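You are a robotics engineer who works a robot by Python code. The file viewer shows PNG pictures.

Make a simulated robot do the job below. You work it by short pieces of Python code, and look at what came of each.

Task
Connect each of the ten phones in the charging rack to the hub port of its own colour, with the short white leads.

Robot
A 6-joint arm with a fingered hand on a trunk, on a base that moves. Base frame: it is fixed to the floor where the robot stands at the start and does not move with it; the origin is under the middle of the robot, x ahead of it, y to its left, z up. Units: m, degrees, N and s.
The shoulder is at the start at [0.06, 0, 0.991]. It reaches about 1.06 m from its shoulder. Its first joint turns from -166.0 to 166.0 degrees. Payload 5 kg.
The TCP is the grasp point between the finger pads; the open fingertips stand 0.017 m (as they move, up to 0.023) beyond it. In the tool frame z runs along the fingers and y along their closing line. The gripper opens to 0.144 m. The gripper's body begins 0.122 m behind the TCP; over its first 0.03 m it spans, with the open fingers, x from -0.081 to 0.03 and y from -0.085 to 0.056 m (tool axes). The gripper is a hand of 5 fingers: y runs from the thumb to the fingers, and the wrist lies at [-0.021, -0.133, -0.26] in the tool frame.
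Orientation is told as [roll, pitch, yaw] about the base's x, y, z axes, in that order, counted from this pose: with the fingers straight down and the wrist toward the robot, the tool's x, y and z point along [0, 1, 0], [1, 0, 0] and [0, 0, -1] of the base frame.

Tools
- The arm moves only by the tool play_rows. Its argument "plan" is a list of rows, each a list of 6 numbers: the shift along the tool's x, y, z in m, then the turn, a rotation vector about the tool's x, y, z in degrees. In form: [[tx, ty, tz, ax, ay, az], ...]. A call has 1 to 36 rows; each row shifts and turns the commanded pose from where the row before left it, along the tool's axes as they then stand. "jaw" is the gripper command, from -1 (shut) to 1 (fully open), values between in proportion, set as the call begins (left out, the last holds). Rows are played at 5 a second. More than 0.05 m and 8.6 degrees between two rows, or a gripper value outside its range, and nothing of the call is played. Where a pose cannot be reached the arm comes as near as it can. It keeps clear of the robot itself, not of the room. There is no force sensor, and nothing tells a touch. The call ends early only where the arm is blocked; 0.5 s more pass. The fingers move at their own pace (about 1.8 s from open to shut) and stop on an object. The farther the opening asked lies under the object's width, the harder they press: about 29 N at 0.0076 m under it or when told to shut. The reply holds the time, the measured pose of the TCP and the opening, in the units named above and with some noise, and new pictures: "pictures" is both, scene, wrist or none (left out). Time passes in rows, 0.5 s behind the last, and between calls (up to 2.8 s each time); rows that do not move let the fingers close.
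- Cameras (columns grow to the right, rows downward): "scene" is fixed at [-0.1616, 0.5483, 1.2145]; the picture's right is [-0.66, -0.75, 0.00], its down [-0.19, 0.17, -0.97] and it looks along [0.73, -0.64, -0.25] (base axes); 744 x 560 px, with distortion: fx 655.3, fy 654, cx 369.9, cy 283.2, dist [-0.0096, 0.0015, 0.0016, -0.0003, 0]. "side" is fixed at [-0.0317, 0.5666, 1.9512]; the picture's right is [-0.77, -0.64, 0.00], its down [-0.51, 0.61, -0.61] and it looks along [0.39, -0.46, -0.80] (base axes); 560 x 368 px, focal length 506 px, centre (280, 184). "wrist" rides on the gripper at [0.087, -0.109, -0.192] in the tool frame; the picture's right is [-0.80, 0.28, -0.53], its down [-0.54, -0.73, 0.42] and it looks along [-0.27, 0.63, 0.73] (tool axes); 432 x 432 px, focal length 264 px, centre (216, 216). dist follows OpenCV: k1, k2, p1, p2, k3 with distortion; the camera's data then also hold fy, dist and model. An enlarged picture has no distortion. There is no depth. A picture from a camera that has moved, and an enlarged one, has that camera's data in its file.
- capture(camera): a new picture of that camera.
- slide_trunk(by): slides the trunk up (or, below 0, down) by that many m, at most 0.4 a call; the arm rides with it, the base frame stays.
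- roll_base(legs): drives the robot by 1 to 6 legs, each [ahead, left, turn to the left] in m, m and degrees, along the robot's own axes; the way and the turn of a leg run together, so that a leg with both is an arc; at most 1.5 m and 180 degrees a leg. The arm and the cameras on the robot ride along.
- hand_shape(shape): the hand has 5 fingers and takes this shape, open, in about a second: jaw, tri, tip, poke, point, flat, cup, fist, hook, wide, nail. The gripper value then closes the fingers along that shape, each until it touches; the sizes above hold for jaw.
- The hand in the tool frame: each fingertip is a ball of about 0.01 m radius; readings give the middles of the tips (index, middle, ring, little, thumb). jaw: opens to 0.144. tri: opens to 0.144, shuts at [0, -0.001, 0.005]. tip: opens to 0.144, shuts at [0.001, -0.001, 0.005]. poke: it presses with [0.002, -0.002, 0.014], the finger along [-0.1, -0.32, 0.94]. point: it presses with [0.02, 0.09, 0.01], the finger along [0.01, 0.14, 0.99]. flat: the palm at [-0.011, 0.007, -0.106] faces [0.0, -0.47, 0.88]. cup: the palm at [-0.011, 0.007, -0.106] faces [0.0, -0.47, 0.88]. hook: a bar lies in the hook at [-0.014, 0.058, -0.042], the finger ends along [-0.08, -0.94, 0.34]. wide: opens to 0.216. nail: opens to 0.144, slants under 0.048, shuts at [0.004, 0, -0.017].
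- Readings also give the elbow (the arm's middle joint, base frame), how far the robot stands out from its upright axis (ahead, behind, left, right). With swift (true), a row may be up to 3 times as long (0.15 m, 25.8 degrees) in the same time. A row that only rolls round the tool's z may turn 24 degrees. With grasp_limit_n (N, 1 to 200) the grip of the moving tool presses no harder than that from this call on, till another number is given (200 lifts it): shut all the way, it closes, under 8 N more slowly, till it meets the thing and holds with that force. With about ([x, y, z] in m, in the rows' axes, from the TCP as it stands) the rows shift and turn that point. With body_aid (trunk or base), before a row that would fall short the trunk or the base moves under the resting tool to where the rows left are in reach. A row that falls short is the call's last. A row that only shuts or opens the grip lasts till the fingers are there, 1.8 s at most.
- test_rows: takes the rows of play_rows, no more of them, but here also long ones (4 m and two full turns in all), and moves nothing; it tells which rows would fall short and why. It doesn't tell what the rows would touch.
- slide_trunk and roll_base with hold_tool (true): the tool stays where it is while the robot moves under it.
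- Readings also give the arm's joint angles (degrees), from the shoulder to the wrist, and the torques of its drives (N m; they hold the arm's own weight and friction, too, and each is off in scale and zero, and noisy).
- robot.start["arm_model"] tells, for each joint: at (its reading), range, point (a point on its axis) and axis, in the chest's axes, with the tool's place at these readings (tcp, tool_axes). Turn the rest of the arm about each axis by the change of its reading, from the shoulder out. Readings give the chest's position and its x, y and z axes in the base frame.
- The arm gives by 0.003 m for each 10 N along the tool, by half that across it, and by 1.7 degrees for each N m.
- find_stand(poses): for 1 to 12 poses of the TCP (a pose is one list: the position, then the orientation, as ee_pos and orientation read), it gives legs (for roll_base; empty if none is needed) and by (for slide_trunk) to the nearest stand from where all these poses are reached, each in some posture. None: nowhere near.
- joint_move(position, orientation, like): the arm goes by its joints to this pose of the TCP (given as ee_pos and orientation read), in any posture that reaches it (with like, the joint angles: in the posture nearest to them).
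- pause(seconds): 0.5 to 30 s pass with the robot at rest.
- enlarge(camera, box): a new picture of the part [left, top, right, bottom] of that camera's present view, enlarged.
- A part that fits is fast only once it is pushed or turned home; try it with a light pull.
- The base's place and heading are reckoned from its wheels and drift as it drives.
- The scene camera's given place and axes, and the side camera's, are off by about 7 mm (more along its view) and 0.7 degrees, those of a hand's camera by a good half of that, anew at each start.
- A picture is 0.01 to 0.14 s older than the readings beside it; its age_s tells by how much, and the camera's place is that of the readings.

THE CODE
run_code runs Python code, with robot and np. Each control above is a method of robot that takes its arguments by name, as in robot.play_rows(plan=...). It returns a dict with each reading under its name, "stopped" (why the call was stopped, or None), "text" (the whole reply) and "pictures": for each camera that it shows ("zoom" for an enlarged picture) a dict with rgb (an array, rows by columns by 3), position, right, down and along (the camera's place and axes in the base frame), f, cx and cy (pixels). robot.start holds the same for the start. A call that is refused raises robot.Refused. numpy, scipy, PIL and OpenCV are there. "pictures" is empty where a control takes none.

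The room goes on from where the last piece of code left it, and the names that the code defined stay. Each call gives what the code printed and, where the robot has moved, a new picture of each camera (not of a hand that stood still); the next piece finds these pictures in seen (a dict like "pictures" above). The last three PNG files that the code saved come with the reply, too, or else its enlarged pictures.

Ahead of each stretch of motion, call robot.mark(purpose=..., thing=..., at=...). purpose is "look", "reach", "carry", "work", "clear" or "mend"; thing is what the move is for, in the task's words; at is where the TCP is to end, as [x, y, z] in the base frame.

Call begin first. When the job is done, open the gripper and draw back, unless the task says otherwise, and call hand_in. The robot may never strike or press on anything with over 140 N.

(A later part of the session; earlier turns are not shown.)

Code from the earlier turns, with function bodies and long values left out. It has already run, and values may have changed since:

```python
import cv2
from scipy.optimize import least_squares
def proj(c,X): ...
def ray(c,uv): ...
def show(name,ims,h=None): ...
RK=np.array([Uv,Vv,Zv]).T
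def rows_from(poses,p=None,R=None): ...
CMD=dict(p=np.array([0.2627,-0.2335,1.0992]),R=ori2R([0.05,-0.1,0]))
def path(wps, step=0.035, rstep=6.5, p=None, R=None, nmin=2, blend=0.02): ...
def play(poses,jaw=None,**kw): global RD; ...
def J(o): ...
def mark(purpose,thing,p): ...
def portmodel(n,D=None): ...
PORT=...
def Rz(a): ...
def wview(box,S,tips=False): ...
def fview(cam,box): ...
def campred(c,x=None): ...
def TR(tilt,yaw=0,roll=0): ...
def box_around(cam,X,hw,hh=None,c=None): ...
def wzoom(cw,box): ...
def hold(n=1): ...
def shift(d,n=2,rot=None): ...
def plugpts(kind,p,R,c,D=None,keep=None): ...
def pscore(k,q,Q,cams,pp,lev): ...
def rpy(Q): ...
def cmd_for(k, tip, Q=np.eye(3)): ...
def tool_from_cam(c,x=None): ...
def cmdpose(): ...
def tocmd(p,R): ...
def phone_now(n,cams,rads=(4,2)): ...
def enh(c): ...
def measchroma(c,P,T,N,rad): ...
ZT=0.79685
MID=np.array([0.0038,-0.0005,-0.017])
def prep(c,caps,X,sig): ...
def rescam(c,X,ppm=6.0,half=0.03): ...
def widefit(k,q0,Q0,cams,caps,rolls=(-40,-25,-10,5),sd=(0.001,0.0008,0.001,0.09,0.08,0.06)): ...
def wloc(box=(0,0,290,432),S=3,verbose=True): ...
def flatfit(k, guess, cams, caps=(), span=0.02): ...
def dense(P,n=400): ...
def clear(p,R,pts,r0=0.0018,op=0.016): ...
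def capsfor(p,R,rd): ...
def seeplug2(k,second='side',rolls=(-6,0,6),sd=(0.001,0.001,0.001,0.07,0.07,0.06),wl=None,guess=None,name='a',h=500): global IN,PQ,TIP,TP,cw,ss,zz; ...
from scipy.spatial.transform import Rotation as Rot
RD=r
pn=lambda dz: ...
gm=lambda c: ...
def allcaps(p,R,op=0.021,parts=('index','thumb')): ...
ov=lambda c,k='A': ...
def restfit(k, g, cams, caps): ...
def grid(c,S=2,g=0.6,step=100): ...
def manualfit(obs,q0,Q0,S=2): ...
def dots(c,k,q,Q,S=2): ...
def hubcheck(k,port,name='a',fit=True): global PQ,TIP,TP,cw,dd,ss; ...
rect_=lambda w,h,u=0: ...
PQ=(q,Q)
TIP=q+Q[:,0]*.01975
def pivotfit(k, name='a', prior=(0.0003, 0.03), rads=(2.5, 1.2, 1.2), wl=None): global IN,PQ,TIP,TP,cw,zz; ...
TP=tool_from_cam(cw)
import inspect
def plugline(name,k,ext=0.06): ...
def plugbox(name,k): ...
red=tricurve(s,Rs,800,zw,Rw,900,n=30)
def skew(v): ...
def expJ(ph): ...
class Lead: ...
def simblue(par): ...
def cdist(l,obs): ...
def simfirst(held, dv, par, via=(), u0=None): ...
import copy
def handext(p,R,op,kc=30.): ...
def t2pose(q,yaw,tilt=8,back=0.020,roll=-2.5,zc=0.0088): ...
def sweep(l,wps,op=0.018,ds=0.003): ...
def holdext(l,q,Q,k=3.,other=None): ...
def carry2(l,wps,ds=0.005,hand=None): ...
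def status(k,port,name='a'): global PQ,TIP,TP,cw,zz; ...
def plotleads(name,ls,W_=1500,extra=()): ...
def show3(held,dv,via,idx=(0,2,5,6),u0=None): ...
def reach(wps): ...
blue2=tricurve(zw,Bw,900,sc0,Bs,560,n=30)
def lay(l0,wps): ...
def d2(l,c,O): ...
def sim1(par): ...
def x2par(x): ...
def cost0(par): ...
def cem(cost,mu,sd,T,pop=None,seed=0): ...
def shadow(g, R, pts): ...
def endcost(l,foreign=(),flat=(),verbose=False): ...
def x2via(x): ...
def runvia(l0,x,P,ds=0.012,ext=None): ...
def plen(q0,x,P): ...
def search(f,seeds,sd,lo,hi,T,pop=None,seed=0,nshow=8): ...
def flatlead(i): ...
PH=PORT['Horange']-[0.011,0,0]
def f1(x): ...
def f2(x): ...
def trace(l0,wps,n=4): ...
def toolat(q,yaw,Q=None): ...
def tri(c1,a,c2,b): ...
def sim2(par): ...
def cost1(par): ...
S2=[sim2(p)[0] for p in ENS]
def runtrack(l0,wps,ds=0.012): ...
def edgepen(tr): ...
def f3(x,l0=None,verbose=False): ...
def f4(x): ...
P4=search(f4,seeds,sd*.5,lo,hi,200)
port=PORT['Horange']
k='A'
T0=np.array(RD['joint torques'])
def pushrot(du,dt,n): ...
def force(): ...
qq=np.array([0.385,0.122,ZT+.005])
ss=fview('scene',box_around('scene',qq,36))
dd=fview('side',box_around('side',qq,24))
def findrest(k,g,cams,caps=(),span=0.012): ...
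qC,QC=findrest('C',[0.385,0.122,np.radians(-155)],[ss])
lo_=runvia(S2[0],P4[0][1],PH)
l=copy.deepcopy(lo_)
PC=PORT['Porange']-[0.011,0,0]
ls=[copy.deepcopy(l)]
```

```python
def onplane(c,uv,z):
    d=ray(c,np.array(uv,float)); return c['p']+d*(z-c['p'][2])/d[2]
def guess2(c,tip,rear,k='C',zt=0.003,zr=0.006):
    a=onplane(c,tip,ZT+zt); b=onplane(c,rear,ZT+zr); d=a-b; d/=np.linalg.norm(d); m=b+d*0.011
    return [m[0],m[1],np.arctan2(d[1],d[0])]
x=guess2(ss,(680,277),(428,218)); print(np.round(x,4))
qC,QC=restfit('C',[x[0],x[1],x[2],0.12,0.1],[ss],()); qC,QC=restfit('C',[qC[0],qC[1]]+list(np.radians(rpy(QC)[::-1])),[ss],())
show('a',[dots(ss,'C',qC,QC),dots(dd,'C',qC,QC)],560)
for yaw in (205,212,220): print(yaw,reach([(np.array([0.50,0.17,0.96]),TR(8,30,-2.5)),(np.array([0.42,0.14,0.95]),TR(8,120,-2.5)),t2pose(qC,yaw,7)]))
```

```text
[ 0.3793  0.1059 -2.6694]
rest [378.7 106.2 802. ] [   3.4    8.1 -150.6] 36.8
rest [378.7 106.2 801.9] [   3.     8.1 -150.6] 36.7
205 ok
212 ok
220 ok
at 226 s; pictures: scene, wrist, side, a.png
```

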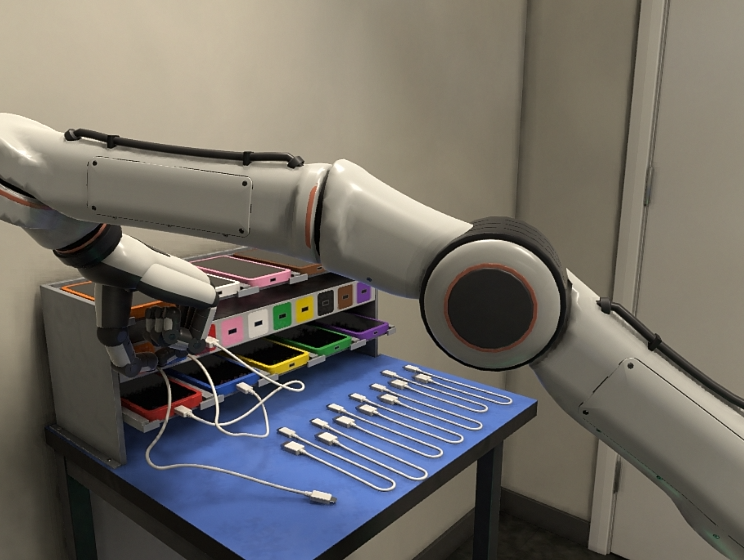

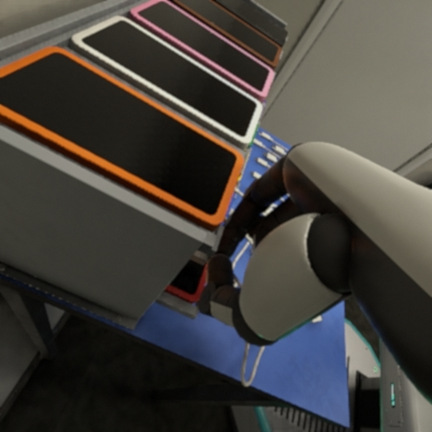

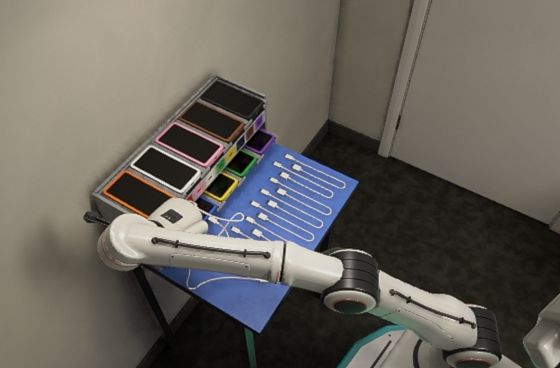

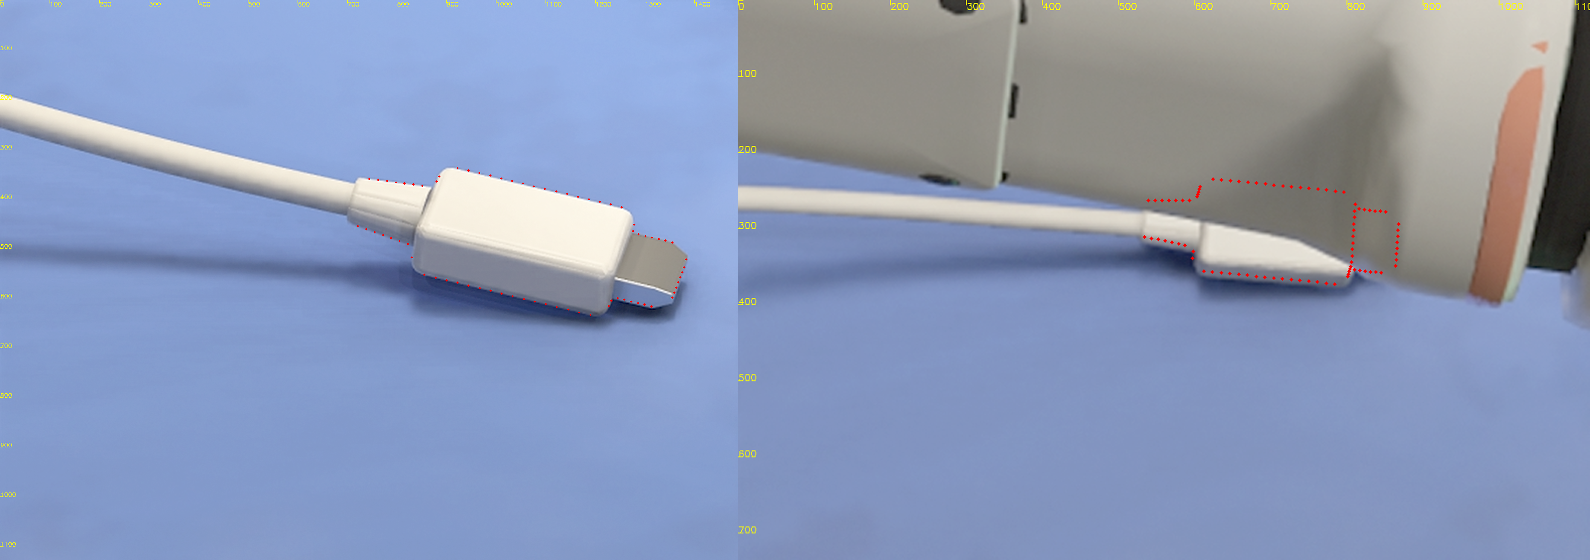

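```python
def t2air(q,Q,tilt=None,back=0.0195,up=0.005,yaw=None,roll=-2.5):
    e=rpy(Q); yaw=e[2] if yaw is None else yaw; R=TR(15-e[1] if tilt is None else tilt,yaw,roll)
    c=q-Q[:,0]*back+[0,0,up]; c[2]=max(c[2],ZT+0.0095); return c-R@MID,R
l=copy.deepcopy(lo_); carry2(l,[(qC,QC)]); own=dense(l.xs,60)
for tilt,yaw in ((7,209),(2,209),(7,200),(7,218)):
    g,R=t2air(qC,QC,tilt,yaw=yaw); print(tilt,yaw,np.round(g*1e3),'own',{k:v for k,v in clear(g,R,own[:-4]).items() if v<12},'blue',{k:v for k,v in clear(g,R,dense(blue2,80)).items() if v<12},round(shadow(g,R,dense(blue2,80)).max()*1e3,1),'L3',clear(g,R,flatlead(3)+[0,0,.002])['thumb'])
s=fview('scene',[100,330,380,541]); im=np.ascontiguousarray(s['rgb']).copy()
for uv in proj(s,own): cv2.circle(im,(int(uv[0]),int(uv[1])),2,(255,0,0),-1)
show('a',[im],700)
```

```text
7 209 [396. 118. 792.] own {'middle': 6.9, 'ring': 5.7, 'little': 8.2} blue {'little': -2.8} 6.8 L3 16.3
2 209 [398. 118. 793.] own {'middle': 9.0, 'ring': 10.4} blue {'little': 0.3} 3.3 L3 16.2
7 200 [397. 117. 792.] own {'middle': 5.1, 'ring': 7.0, 'little': 6.5} blue {'little': -5.1} 12.0 L3 13.3
7 218 [396. 118. 792.] own {'thumb': 11.4, 'middle': 9.1, 'ring': 6.2, 'little': 9.3} blue {'little': -1.1} 2.0 L3 20.4
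at 226 s; pictures: a.png
```

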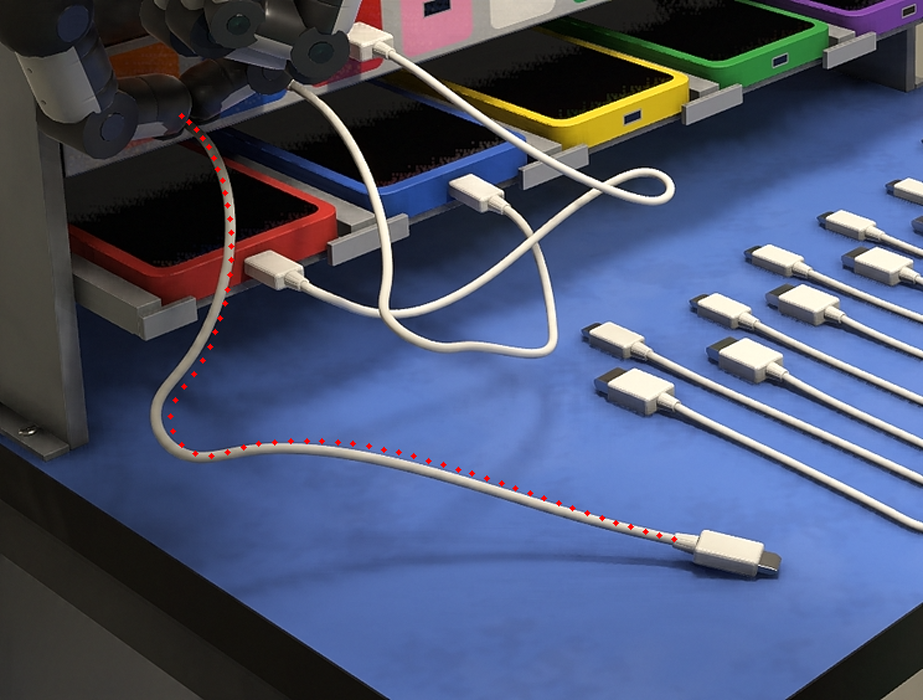

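```python
g,R=t2air(qC,QC,5,yaw=211)
mark('clear','orange lead, hub plug',CMD['p']+RK@np.array([-0.03,0,0.035]))
p0,R0=cmdpose()
wps=[tocmd(p0+[-0.004,0,0.022],R0),tocmd(np.array([0.52,0.17,0.965]),TR(8,15,-2.5)),tocmd(np.array([0.44,0.14,0.955]),TR(7,100,-2.5)),tocmd(g+[-0.006,-0.004,0.10],TR(5,190,-2.5)),tocmd(g+[-0.006,-0.004,0.05],R),tocmd(g+[0,0,0.016],R)]
ps=hold(2)+path(wps,step=0.026,rstep=12,blend=0.012); print(len(ps),np.abs(np.array(rows_from(ps))[:,3:]).max())
print(robot.test_rows(plan=rows_from(ps))['text'][:100])
r=play(ps[:8],jaw=J(0.016),swift=True) if False else None
mark('reach','orange lead, phone plug',tocmd(g,R)[0])
r=play(ps,jaw=J(0.016),swift=True)
cw=wloc((100,0,432,330)); p,R_=tool_from_cam(cw); print('tool-cmd',np.round((p-cmdpose()[0])*1e3,2))
zz=wzoom(cw,box_around('wrist',qC,45)); ss=fview('scene',box_around('scene',qC,45))
show('a',[dots(zz,'C',qC,QC),dots(ss,'C',qC,QC)],600)
```

```text
25 14.184062100730449
every row is in reach
fingertips at the last pose, as now bent (base frame): [[0.365, 0.18, 0.828], 
t 232.5 stop None cmd [396.8 117.9 808.4] open 0.0163 tips [  3.2  19.2 -15.8   3.5 -19.5 -16.3] tq [1.11, -28.04, 0.34, -15.43, 1.71, 1.96, 0.04] chz 0.8697
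loc inliers 0 d [0. 0. 0.]
tool-cmd [ 2.35 -2.09 -2.25]
at 232 s; pictures: scene, wrist, side, a.png
```

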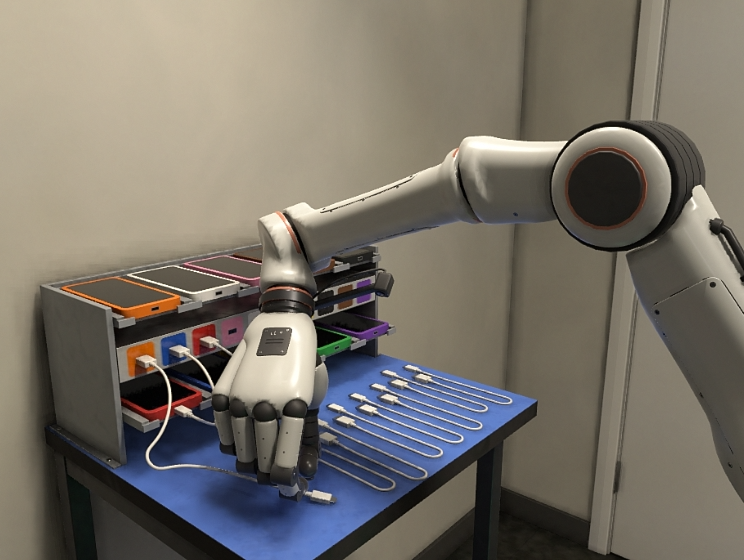

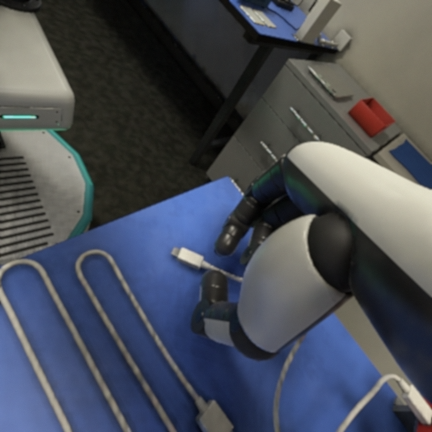

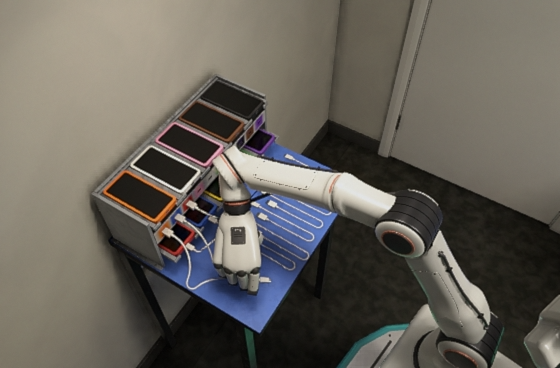

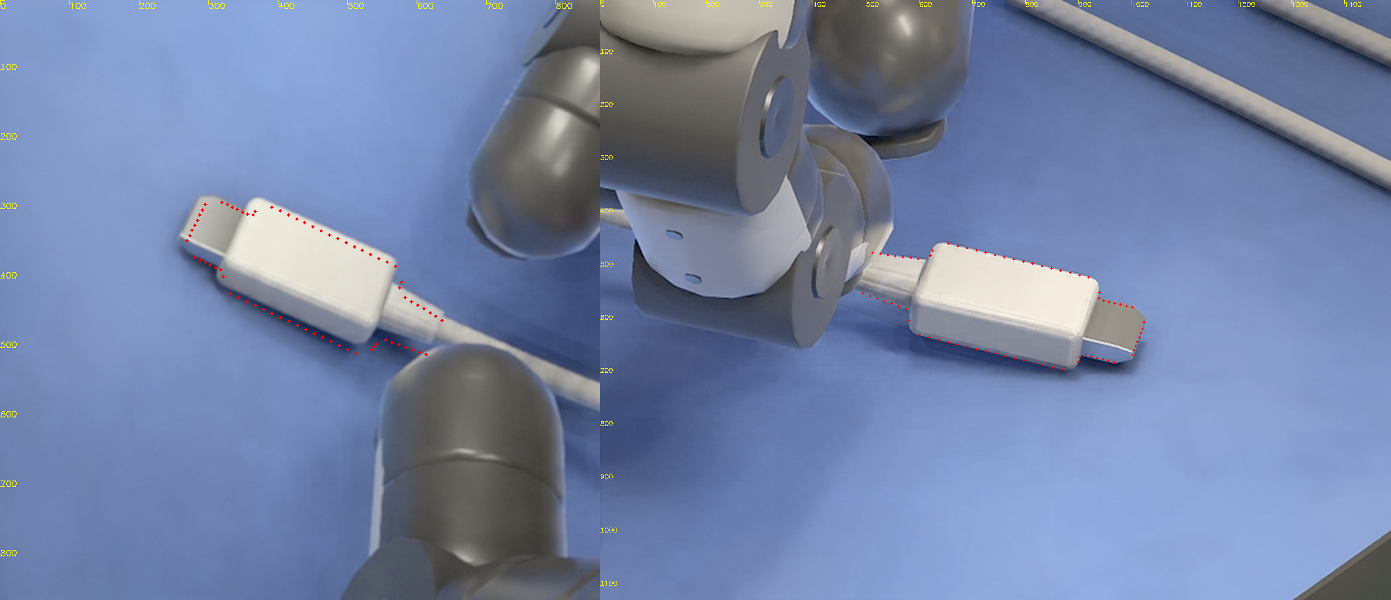

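```python
def handfix(k,q,Q,zz,ss,ball_uv,which=4):
    p,R=tool_from_cam(cw); f=np.array(RD['fingertips'])[which]; d=np.zeros(3); caps=capsfor(p,R,RD)
    for rad in (8,3,1.5):
        c=rescam(dict(zz,p=zz['p']+d),q,6.0); c0=c['p']-d
        P,T,N,part,keep=plugpts(k,q,Q,c); mm,nn,ok=measchroma(c,P,T,N,rad); ok&=part<2
        sc=np.linalg.norm(q-ss['p'])/ss['f']*1e3
        s_=least_squares(lambda d:np.r_[np.sum((proj(dict(c,p=c0+d),P)-mm)*nn,1)[ok],(proj(ss,p+d+R@f)-ball_uv)*sc*6],d,loss='cauchy',f_scale=1.5,x_scale=1e-3); d=s_.x
    print('hand - reading',np.round(d*1e3,2),'res',np.round(np.median(np.abs(s_.fun[:-2])),2),np.round(s_.fun[-2:],1),'hand - cmd',np.round((p+d-cmdpose()[0])*1e3,2)); return p+d,R,d
h=ss['rgb'].shape[0]/600
ph,Rh,d=handfix('C',qC,QC,zz,ss,np.array([289.5,54])*h)
im=np.ascontiguousarray(ss['rgb']).copy(); f=np.array(RD['fingertips'])
for i,rr in ((0,.010),(4,.011)):
    X=ph+Rh@f[i]; uv=proj(ss,X); cv2.circle(im,(int(uv[0]),int(uv[1])),int(ss['f']*rr/np.linalg.norm(X-ss['p'])),(255,0,0),1)
show('a',[dots(dict(zz,p=zz['p']+d),'C',qC,QC),im],700); print(np.round(np.degrees(Rot.from_matrix(Rh@cmdpose()[1].T).as_rotvec()),2))
```

```text
hand - reading [1.4  0.01 0.03] res 0.59 [-7.1  0. ] hand - cmd [ 3.74 -2.08 -2.22]
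[ 0.23  0.15 -0.27]
at 232 s; pictures: a.png
```

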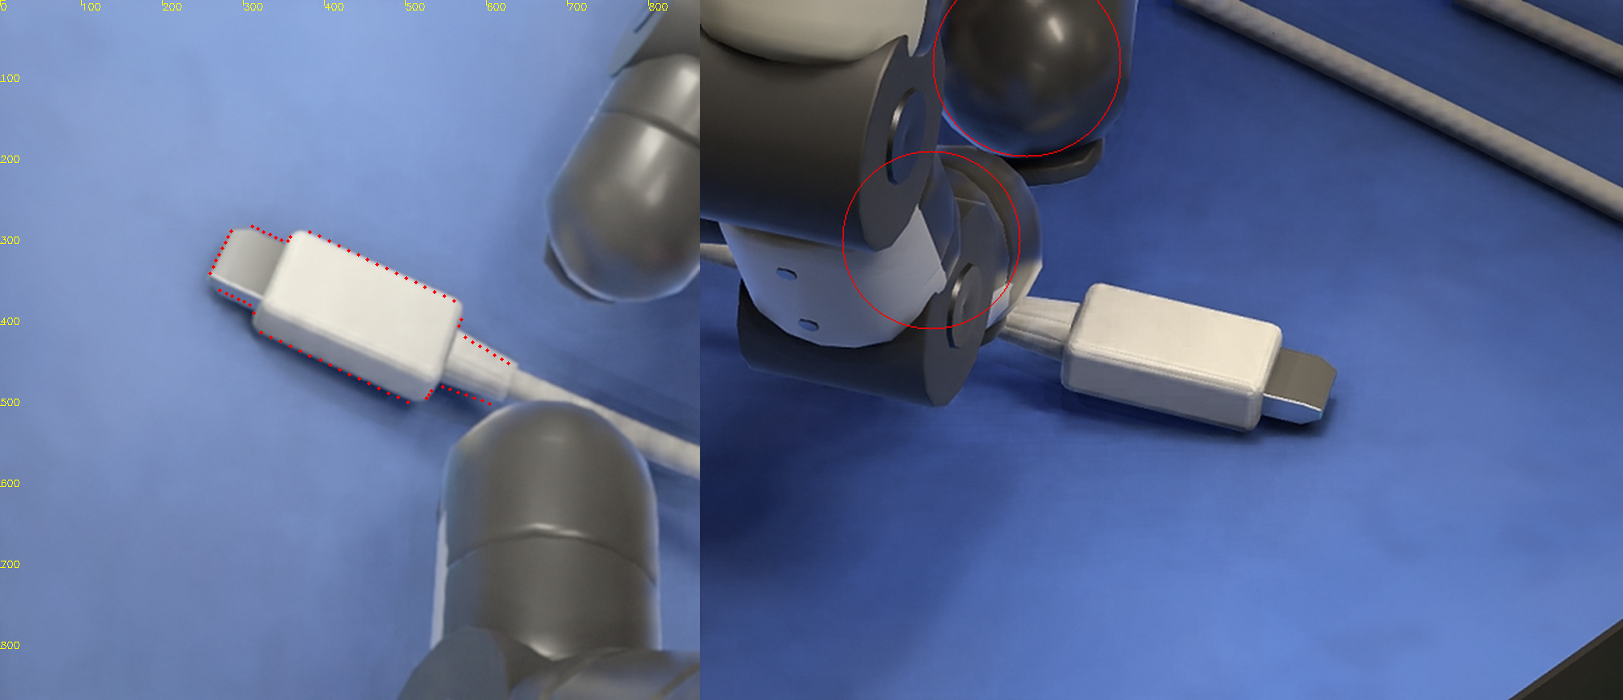

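```python
off=ph-cmdpose()[0]; g,R=t2air(qC,QC,5,yaw=211,back=0.019,up=0.0047); g=g-off
r=play(path([tocmd(g+[0,0,0.006],R),tocmd(g,R)],step=0.006,blend=0.002))
r=play(hold(2),jaw=-1,grasp_limit_n=10)
mark('carry','orange lead, phone plug',tocmd(PORT['Porange']-[0.03,0,0.01],TR(15))[0])
r=play(path([tocmd(g+[0,0,0.012],R),tocmd(g+[-0.004,0.004,0.05],TR(7,196,-2.5))],step=0.014,rstep=5,blend=0.005))
cw=wloc((100,0,432,330)); cw['p']=cw['p']+d; p,R_=tool_from_cam(cw)
qq=p+R_@np.array([0.023,-0.002,-0.007]); zz=wzoom(cw,box_around('wrist',qq,36)); ss=fview('scene',box_around('scene',qq,36))
show('a',[enh(zz),ss],600)
```

```text
t 233.3 stop None cmd [392.6 119.8 794.3] open 0.0163 tips [  3.2  19.2 -15.8   3.5 -19.5 -16.3] tq [1.69, -27.63, 0.41, -15.99, 1.75, 2.1, -0.11] chz 0.8697
t 235.0 stop None cmd [392.6 119.8 794.3] open 0.0001 tips [  4.4   7.4 -15.4   3.4 -11.3 -18.2] tq [1.29, -27.29, 0.35, -15.61, 1.65, 2.06, 0.03] chz 0.8697
t 236.5 stop None cmd [388.6 123.8 844.3] open 0.0001 tips [  4.4   7.4 -15.4   3.4 -11.3 -18.2] tq [0.62, -26.65, 0.46, -16.74, 1.95, 2.05, -0.01] chz 0.8697
loc inliers 0 d [0. 0. 0.]
at 237 s; pictures: scene, wrist, side, a.png
```

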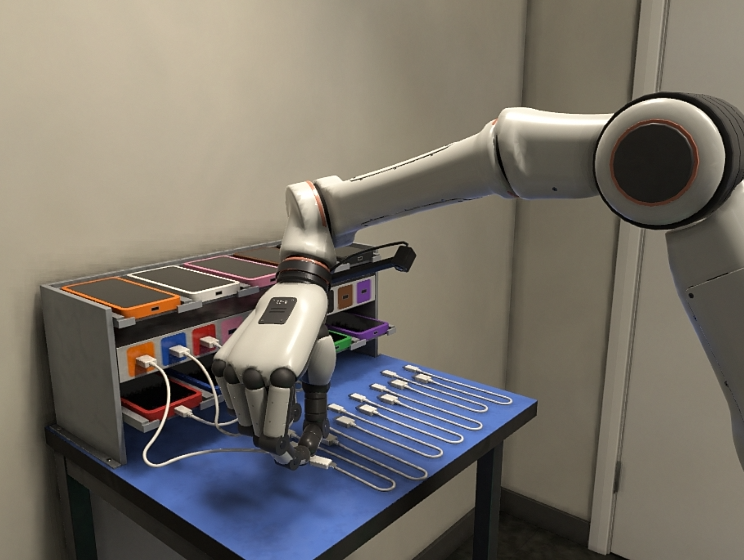

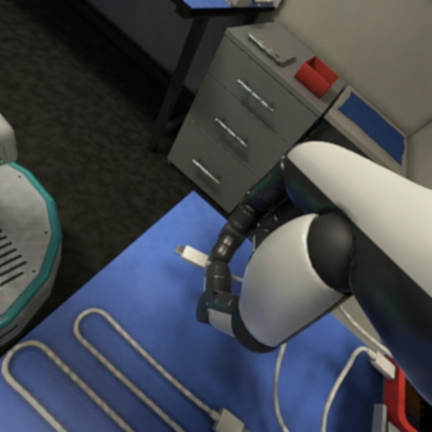

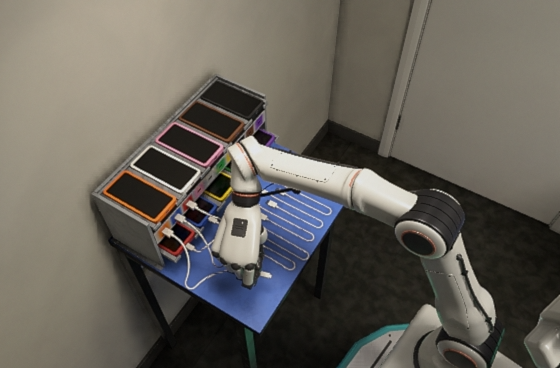

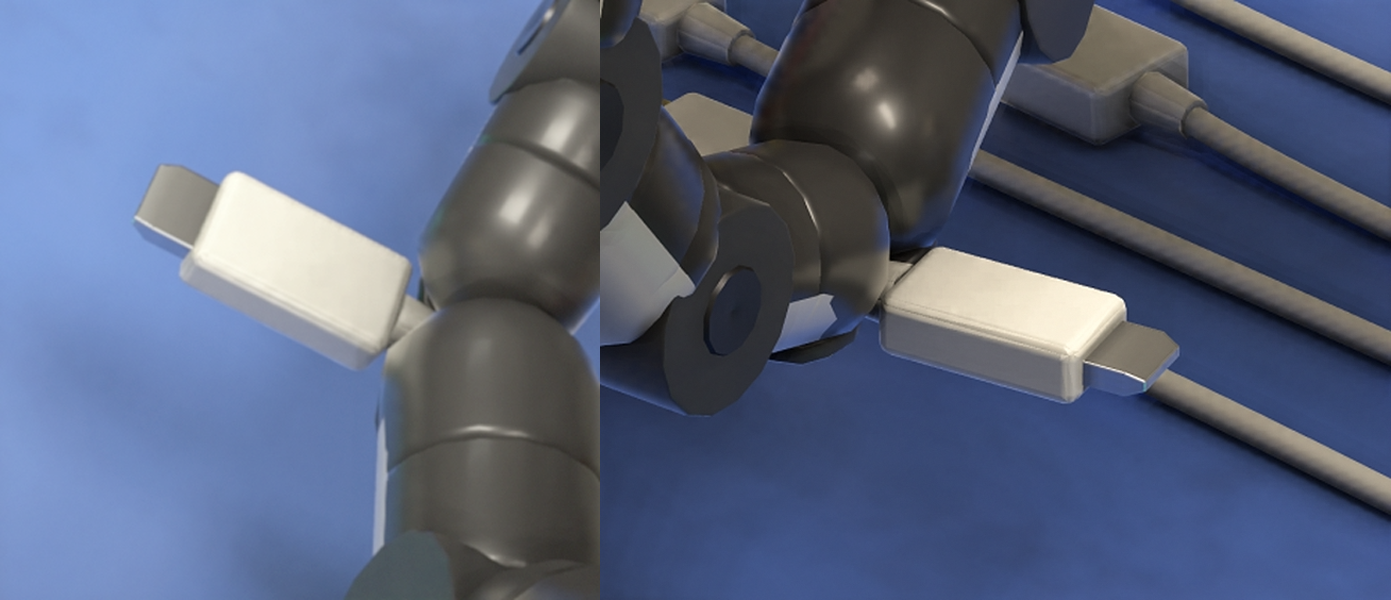

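```python
k='C'; port=PORT['Porange']
IN=(np.array([0.0235,0.0005,-0.007]),TR(15).T@Rot.from_euler('xyz',[3,-4,-2],degrees=True).as_matrix())
wps=[tocmd(*toolat([0.39,0.14,0.92],150)),tocmd(*toolat([0.44,0.17,0.98],90)),tocmd(*toolat([0.52,0.165,0.99],42))]
ps=path(wps,step=0.026,rstep=9.5,blend=0.015); print(len(ps))
r=play(ps,swift=True)
seeplug2(k,'scene',wl=wloc((60,0,400,330)),sd=(0.001,0.0015,0.0015,0.1,0.12,0.12),rolls=(-12,0,12))
```

```text
17
t 240.3 stop None cmd [504.4 149.8 978.7] open 0.0001 tips [  4.4   7.4 -15.4   3.4 -11.3 -18.2] tq [1.07, -21.02, 0.56, -19.31, -2.36, -1.3, 0.02] chz 0.8697
loc inliers 159 d [ 0.2 -0.5 -0.8]
   [520.   165.36 987.97] [ 3.4 -5.3 44.1] 31.3 -0.82
   [519.97 165.33 988.03] [ 3.3 -5.1 44.3] 31.2 -0.79
   [520.12 165.31 988.  ] [ 3.7 -5.1 44.1] 30.0 -0.68
  ref [519.86 165.45 988.1 ] [ 3.5 -5.  44.2] du -1.0 n [60, 61] med 0.22 sd [0.09 0.05 0.04 0.2  0.18 0.21]
in hand [23.32 -1.24 -6.03] [ 6.4 -9.  -0. ] tip [532.28 177.54 989.62] tool-cmd [ 1.05 -0.75 -0.89]
balls in plug frame [-19.8  -7.8   8.2] [-21.1  11.1   8.8]
at 240 s; pictures: scene, wrist, side, a.png
```

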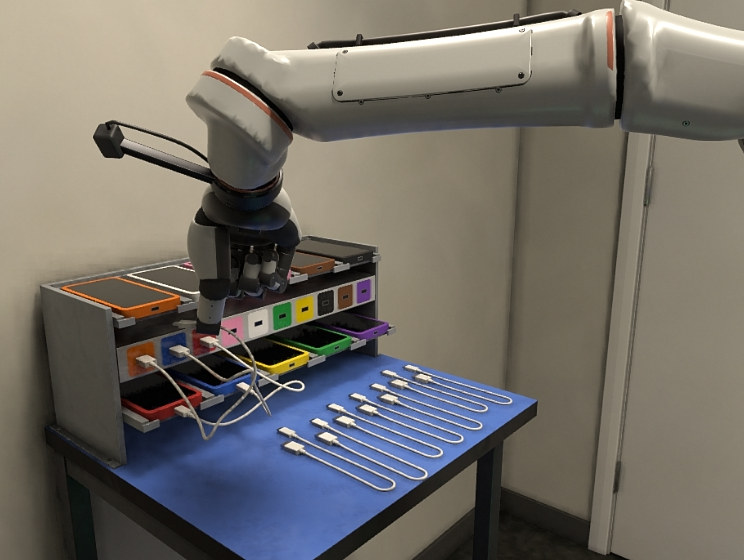

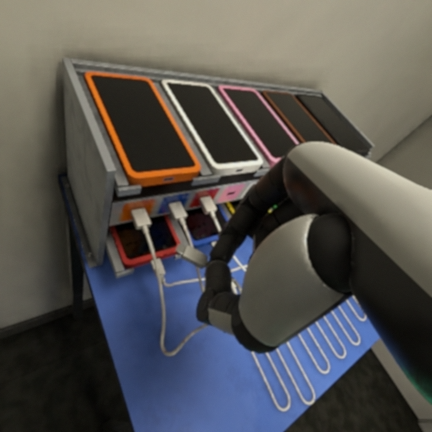

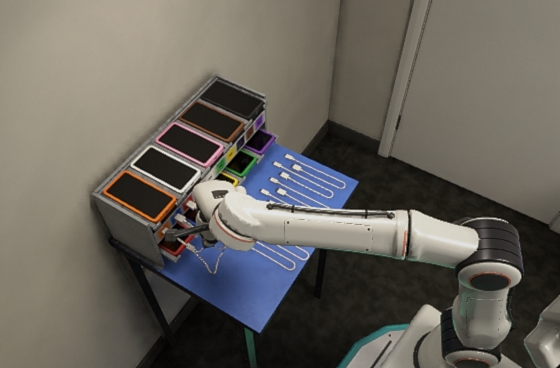

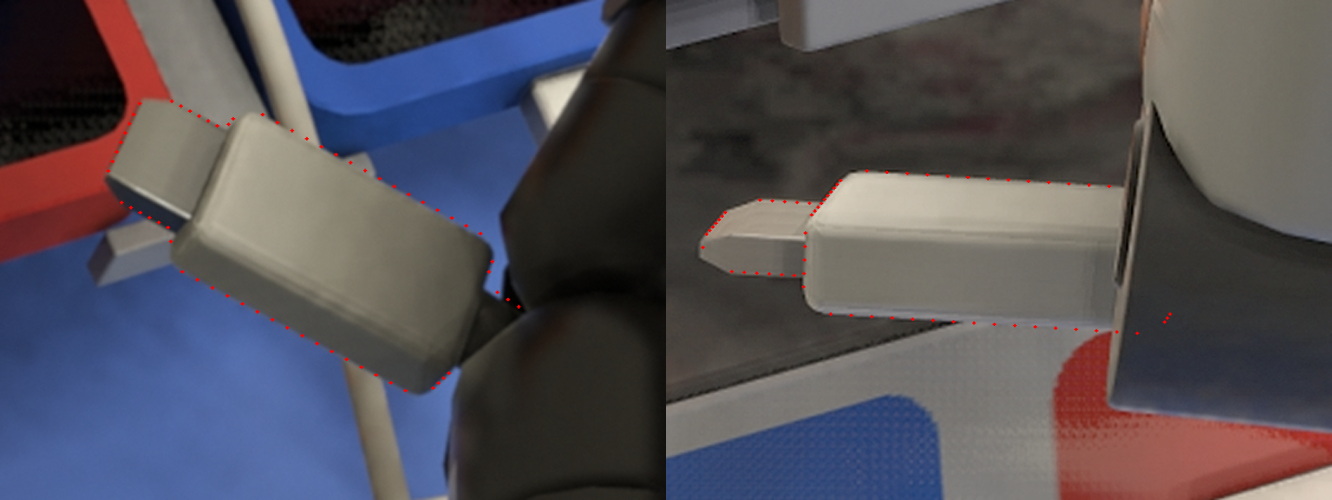

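```python
sp=fview('scene',box_around('scene',port+[0.01,0,0],60)); zp=wzoom(cw,box_around('wrist',port+[0.015,0,0],60))
for c in ([sp],[zp],[sp,zp]): print(np.round(phone_now('Porange',[campred(x) if False else x for x in c])*[1e3,1e3,57.3],2))
IN_C=IN
r=play(path([cmd_for(k,port+[-0.03,0.003,0],Rz(np.radians(8))),cmd_for(k,port+[-0.012,0,0])],step=0.02,rstep=6.3,blend=0.01))
IN=pivotfit(k); print(np.round((TIP-port)*1e3,2))
zp=wzoom(cw,box_around('wrist',port,40)); im=dots(zp,k,*PQ)
m=portmodel('Porange')
for uv in proj(zp,m[0]+port): cv2.circle(im,(int(uv[0]*2+1),int(uv[1]*2+1)),2,(0,255,0),-1)
show('b',[im],800); print(np.round(phone_now('Porange',[wzoom(cw,box_around('wrist',port+[0.02,0,0],90))])*[1e3,1e3,57.3],2))
```

```text
[-0.06 -0.02 -0.12]
[-0.04 -0.   -0.03]
[-0.04 -0.02 -0.04]
t 242.4 stop None cmd [554.9 151.4 978.6] open 0.0001 tips [  4.4   7.4 -15.4   3.4 -11.3 -18.2] tq [1.41, -33.59, 0.26, -16.1, -2.61, -1.7, 0.04] chz 0.871
loc inliers 125 d [-0.2 -0.7  2.8]
slide -0.07 side 0.22 pivot -0.7 roll 0.1 n 8 med 0.47 n dir [ 0.   -0.82  0.58] tip [596.6  152.93 986.99] [0.3 0.7 0.4] tool-cmd [ 1.79 -0.66  0.53]
[-11.1    0.31   0.97]
[ 0.05 -0.05  0.07]
at 242 s; pictures: scene, wrist, side, a.png, b.png
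```

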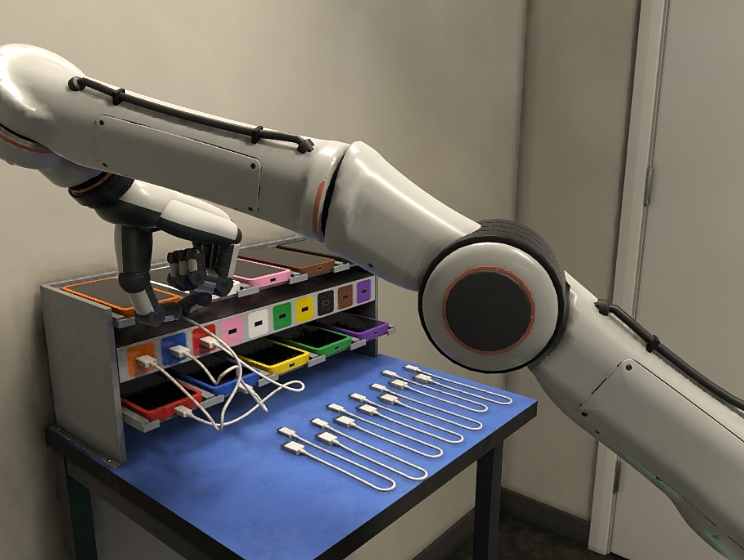

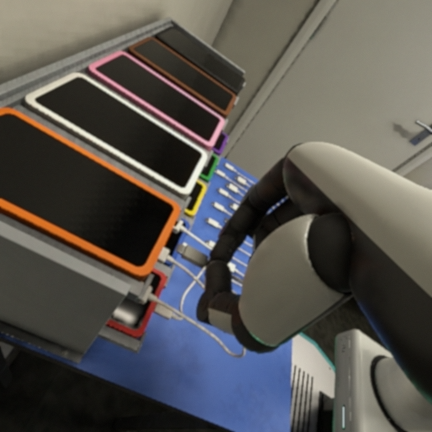

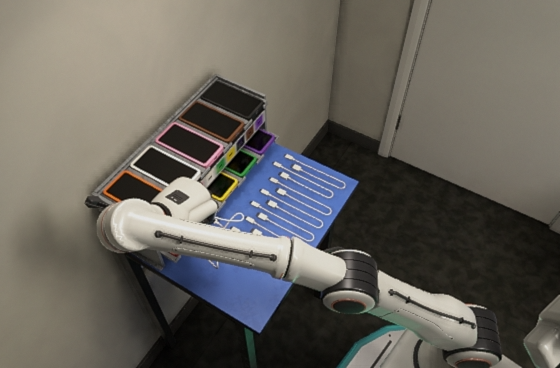

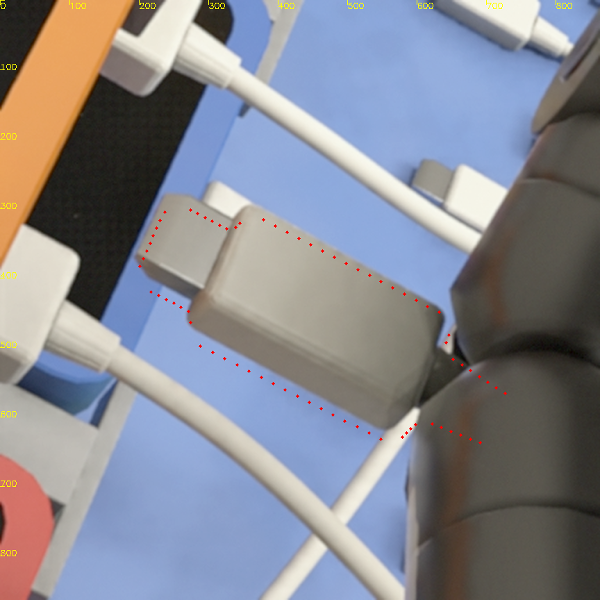

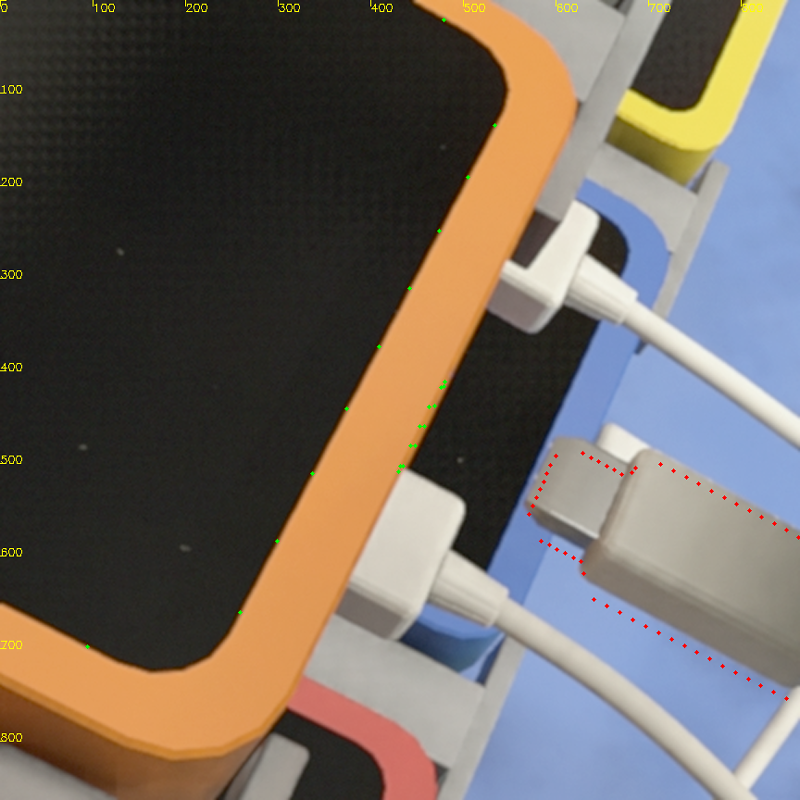

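```python
IN=IN_C; IN1=pivotfit(k,rads=(9,4,2,1.2),prior=(0.0003,0.1),wl=cw); print(np.round((TIP-port)*1e3,2),np.round(IN1[0]*1e3,2),rpy(TR(15)@IN1[1]))
p,R=TP; q,Q=widefit(k,*PQ,[zz],capsfor(p,R,RD),rolls=(0,),sd=(0.0005,0.0005,0.0005,0.08,0.05,0.05)); print(np.round((q+Q[:,0]*0.0174-port)*1e3,2))
dd=fview('side',box_around('side',q,24)); ss=fview('scene',box_around('scene',q,30))
show('b',[dots(zz,k,q,Q),dots(ss,k,q,Q),dots(dd,k,q,Q)],450)
```

```text
slide 1.40 side 0.50 pivot 0.9 roll 5.8 n 51 med 0.15 n dir [ 0.   -0.82  0.58] tip [598.07 151.85 987.72] [ 6.  -0.2 -0.9] tool-cmd [ 1.79 -0.66  0.53]
[-9.62 -0.78  1.7 ] [24.75 -0.54 -6.25] [12.3 -9.4 -0.8]
   [580.05 152.05 987.52] [ 3.8 -2.2  0.6] 22.2 0.08
  ref [579.76 151.21 986.36] [ 4.2 -0.9 -0.1] du 0.0 n [65] med 0.13 sd [0.11 0.29 0.41 0.7  0.78 0.56]
[-10.53  -1.46   0.6 ]
at 242 s; pictures: a.png, b.png
```

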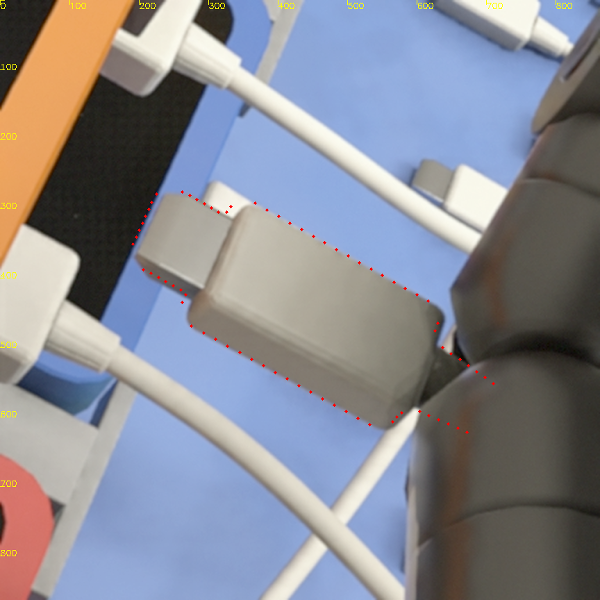

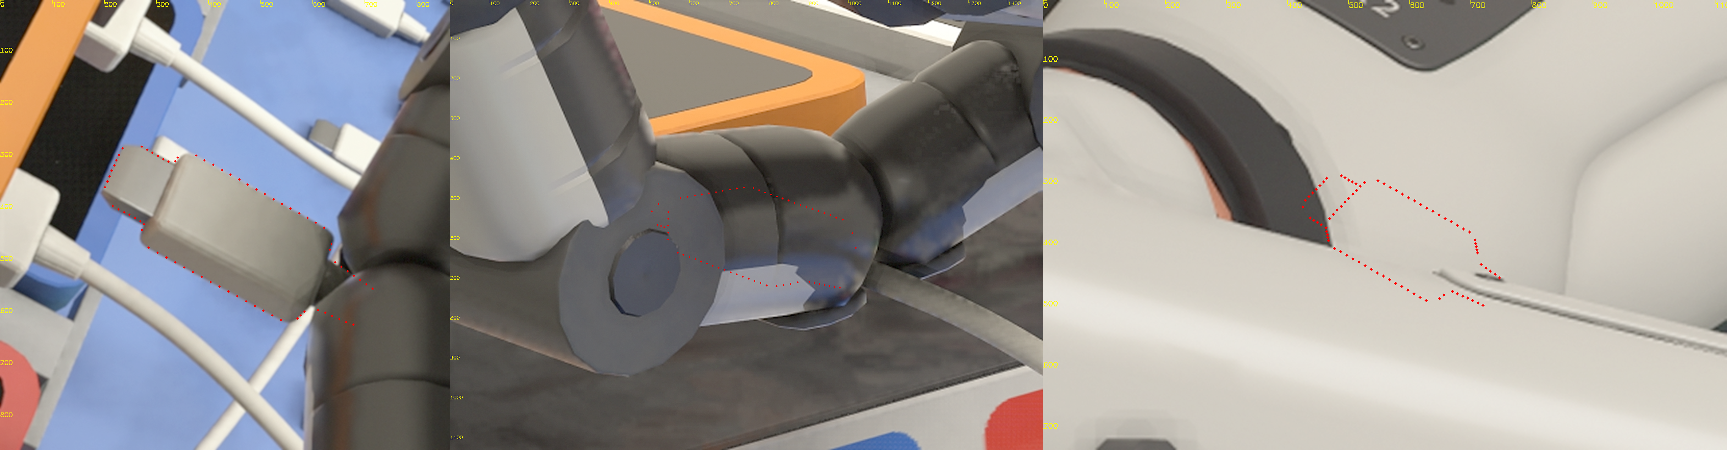

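```python
Rprev=TR(6+0,44,-3)
for sg in (1,-1):
    IN=(IN_C[0]+sg*Rprev.T@np.array([0.001,0,0]),IN_C[1]); IN1=pivotfit(k,rads=(5,2,1.2),prior=(0.0003,0.1),wl=cw,name='ab'[sg<0]); print(sg,np.round((TIP-port)*1e3,2),np.round(IN1[0]*1e3,2),rpy(TR(15)@IN1[1]))
```

```text
slide -0.01 side -0.11 pivot 0.9 roll 5.5 n 56 med 0.2 n dir [ 0.   -0.81  0.58] tip [597.37 151.65 987.41] [ 5.8 -0.2 -0.9] tool-cmd [ 1.79 -0.66  0.53]
1 [-10.32  -0.97   1.39] [24.03 -0.38 -6.  ] [12.1 -9.4 -0.8]
slide 0.02 side -0.17 pivot -0.2 roll -8.6 n 10 med 0.21 n dir [ 0.   -0.82  0.58] tip [595.98 153.65 986.93] [-8.4  0.4 -0. ] tool-cmd [ 1.79 -0.66  0.53]
-1 [-11.71   1.02   0.91] [22.62 -2.13 -6.03] [-2.3 -8.9  0.1]
at 242 s; pictures: a.png, b.png
```

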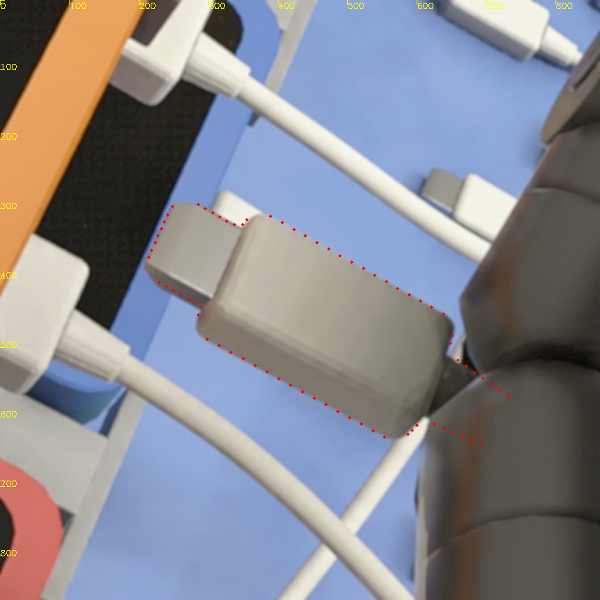

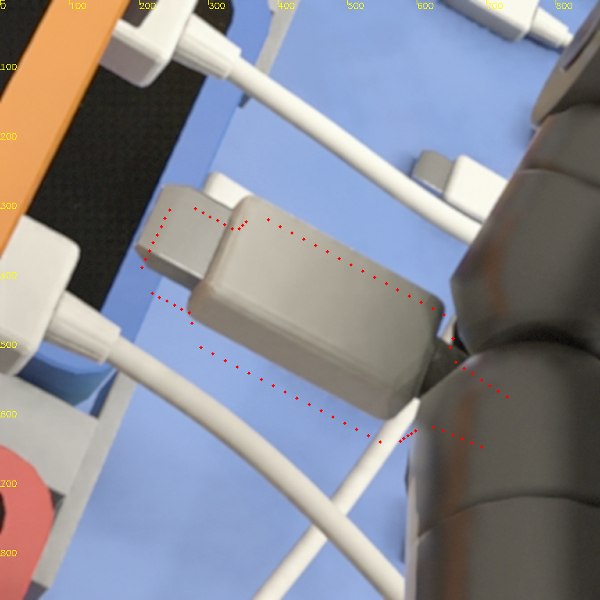

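```python
IN=(IN_C[0]+Rprev.T@np.array([0.001,0,0]),IN_C[1]); IN=pivotfit(k,rads=(5,2,1.2),prior=(0.0003,0.1),wl=cw,name=None)
src=inspect.getsource(seeplug2).replace("    IN=(R.T@(q-p),R.T@Q);","    p=p+[DU,0,0]; TP0=TP; TP=(p,R)\n    IN=(R.T@(q-p),R.T@Q);"); exec(src)
c0=campred(wview((0,0,290,432),3)); pr,Rr=tool_from_cam(c0); print('reading-based tool - wloc tool',np.round((pr-TP[0])*1e3,2))
def balls(c,p,R,S=2):
    im=grid(c,S); f=np.array(RD['fingertips'])
    for i,rr in ((0,.010),(4,.011)):
        X=p+R@f[i]; uv=proj(c,X)*S+(S-1)/2; cv2.circle(im,(int(uv[0]*16),int(uv[1]*16)),int(16*S*c['f']*rr/((X-c['p'])@c['R'][2])),(255,0,0),1,cv2.LINE_AA,4)
    return im
ss=fview('scene',box_around('scene',TP[0]+TP[1]@MID,26)); show('a',[balls(ss,*TP)],900)
```

```text
slide -0.01 side -0.12 pivot 0.9 roll 5.6 n 56 med 0.2 n dir [ 0.   -0.81  0.58] tip [597.38 151.64 987.42] [ 5.8 -0.2 -1. ] tool-cmd [ 1.79 -0.66  0.53]
reading-based tool - wloc tool [ 0.68 -0.07 -2.45]
at 242 s; pictures: a.png
```

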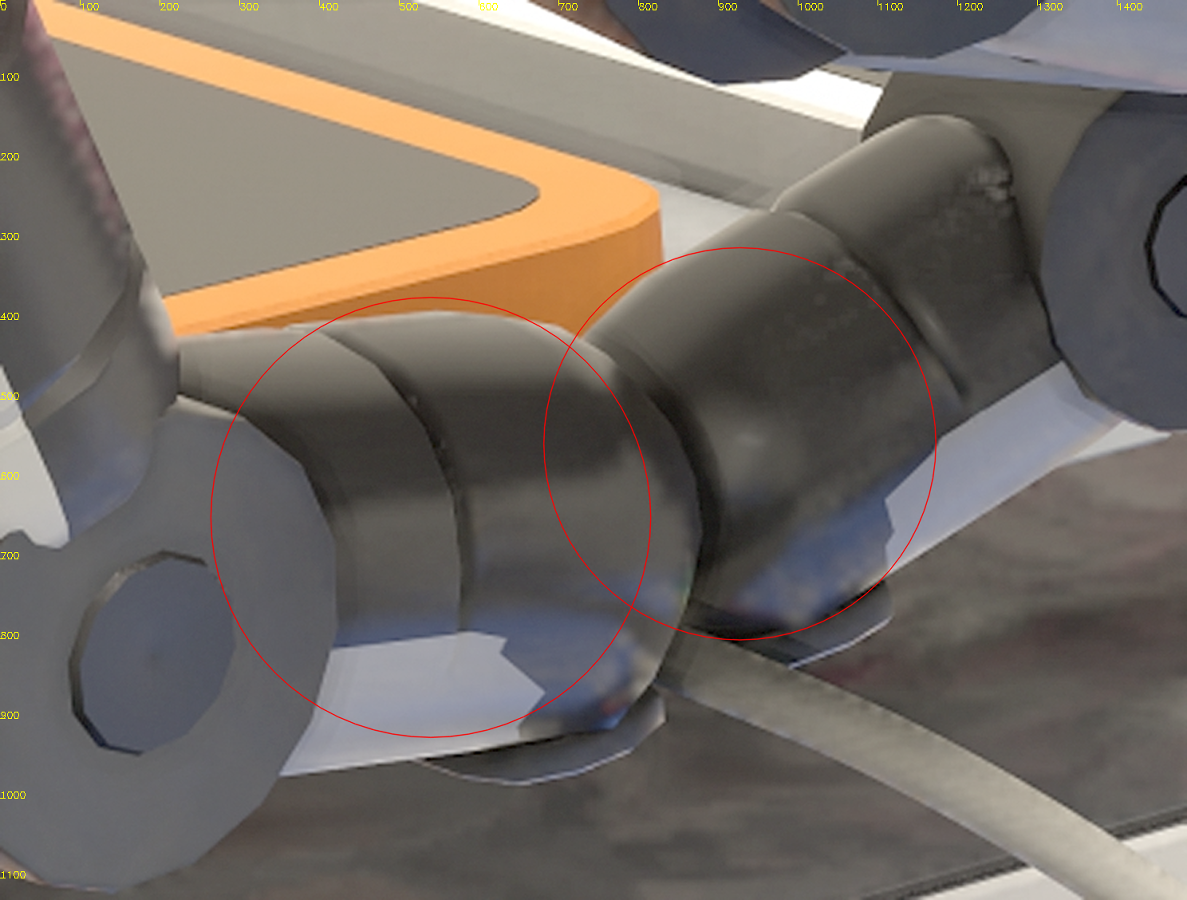

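```python
mark('work','orange lead, phone plug',cmd_for(k,port+[0.0064,0,0])[0])
T0=np.array(RD['joint torques']); Qt=Rot.from_euler('x',1.0,degrees=True).as_matrix()
t1=cmd_for(k,port+[-0.002,0.0002,0.0003],Qt); t2=cmd_for(k,port+[0.0035,0.0002,0.0003],Qt)
r=play(path([t1],nmin=3)+path([t2],p=t1[0],R=t1[1],nmin=4))
status(k,port)
```

```text
t 244.1 stop None cmd [568.7 151.2 977.7] open 0.0001 tips [  4.4   7.4 -15.4   3.4 -11.3 -18.2] tq [1.82, -34.0, 0.19, -16.0, -2.86, -2.44, 0.3] chz 0.8706
loc inliers 101 d [-0.8 -1.3  0.8]
slide -0.28 side 0.04 pivot 0.3 roll -0.1 n 44 med 0.17 n dir [ 0.   -0.76  0.65] tip [609.98 152.51 986.41] [ 0.9 -0.4  0.2] tool-cmd [ 0.86 -1.16  0.36]
tip-port [ 2.29 -0.12  0.39] F~ -3.0 dT [ 0.41 -0.41 -0.07  0.1  -0.25 -0.74  0.26]
at 244 s; pictures: scene, wrist, side, a.png
```

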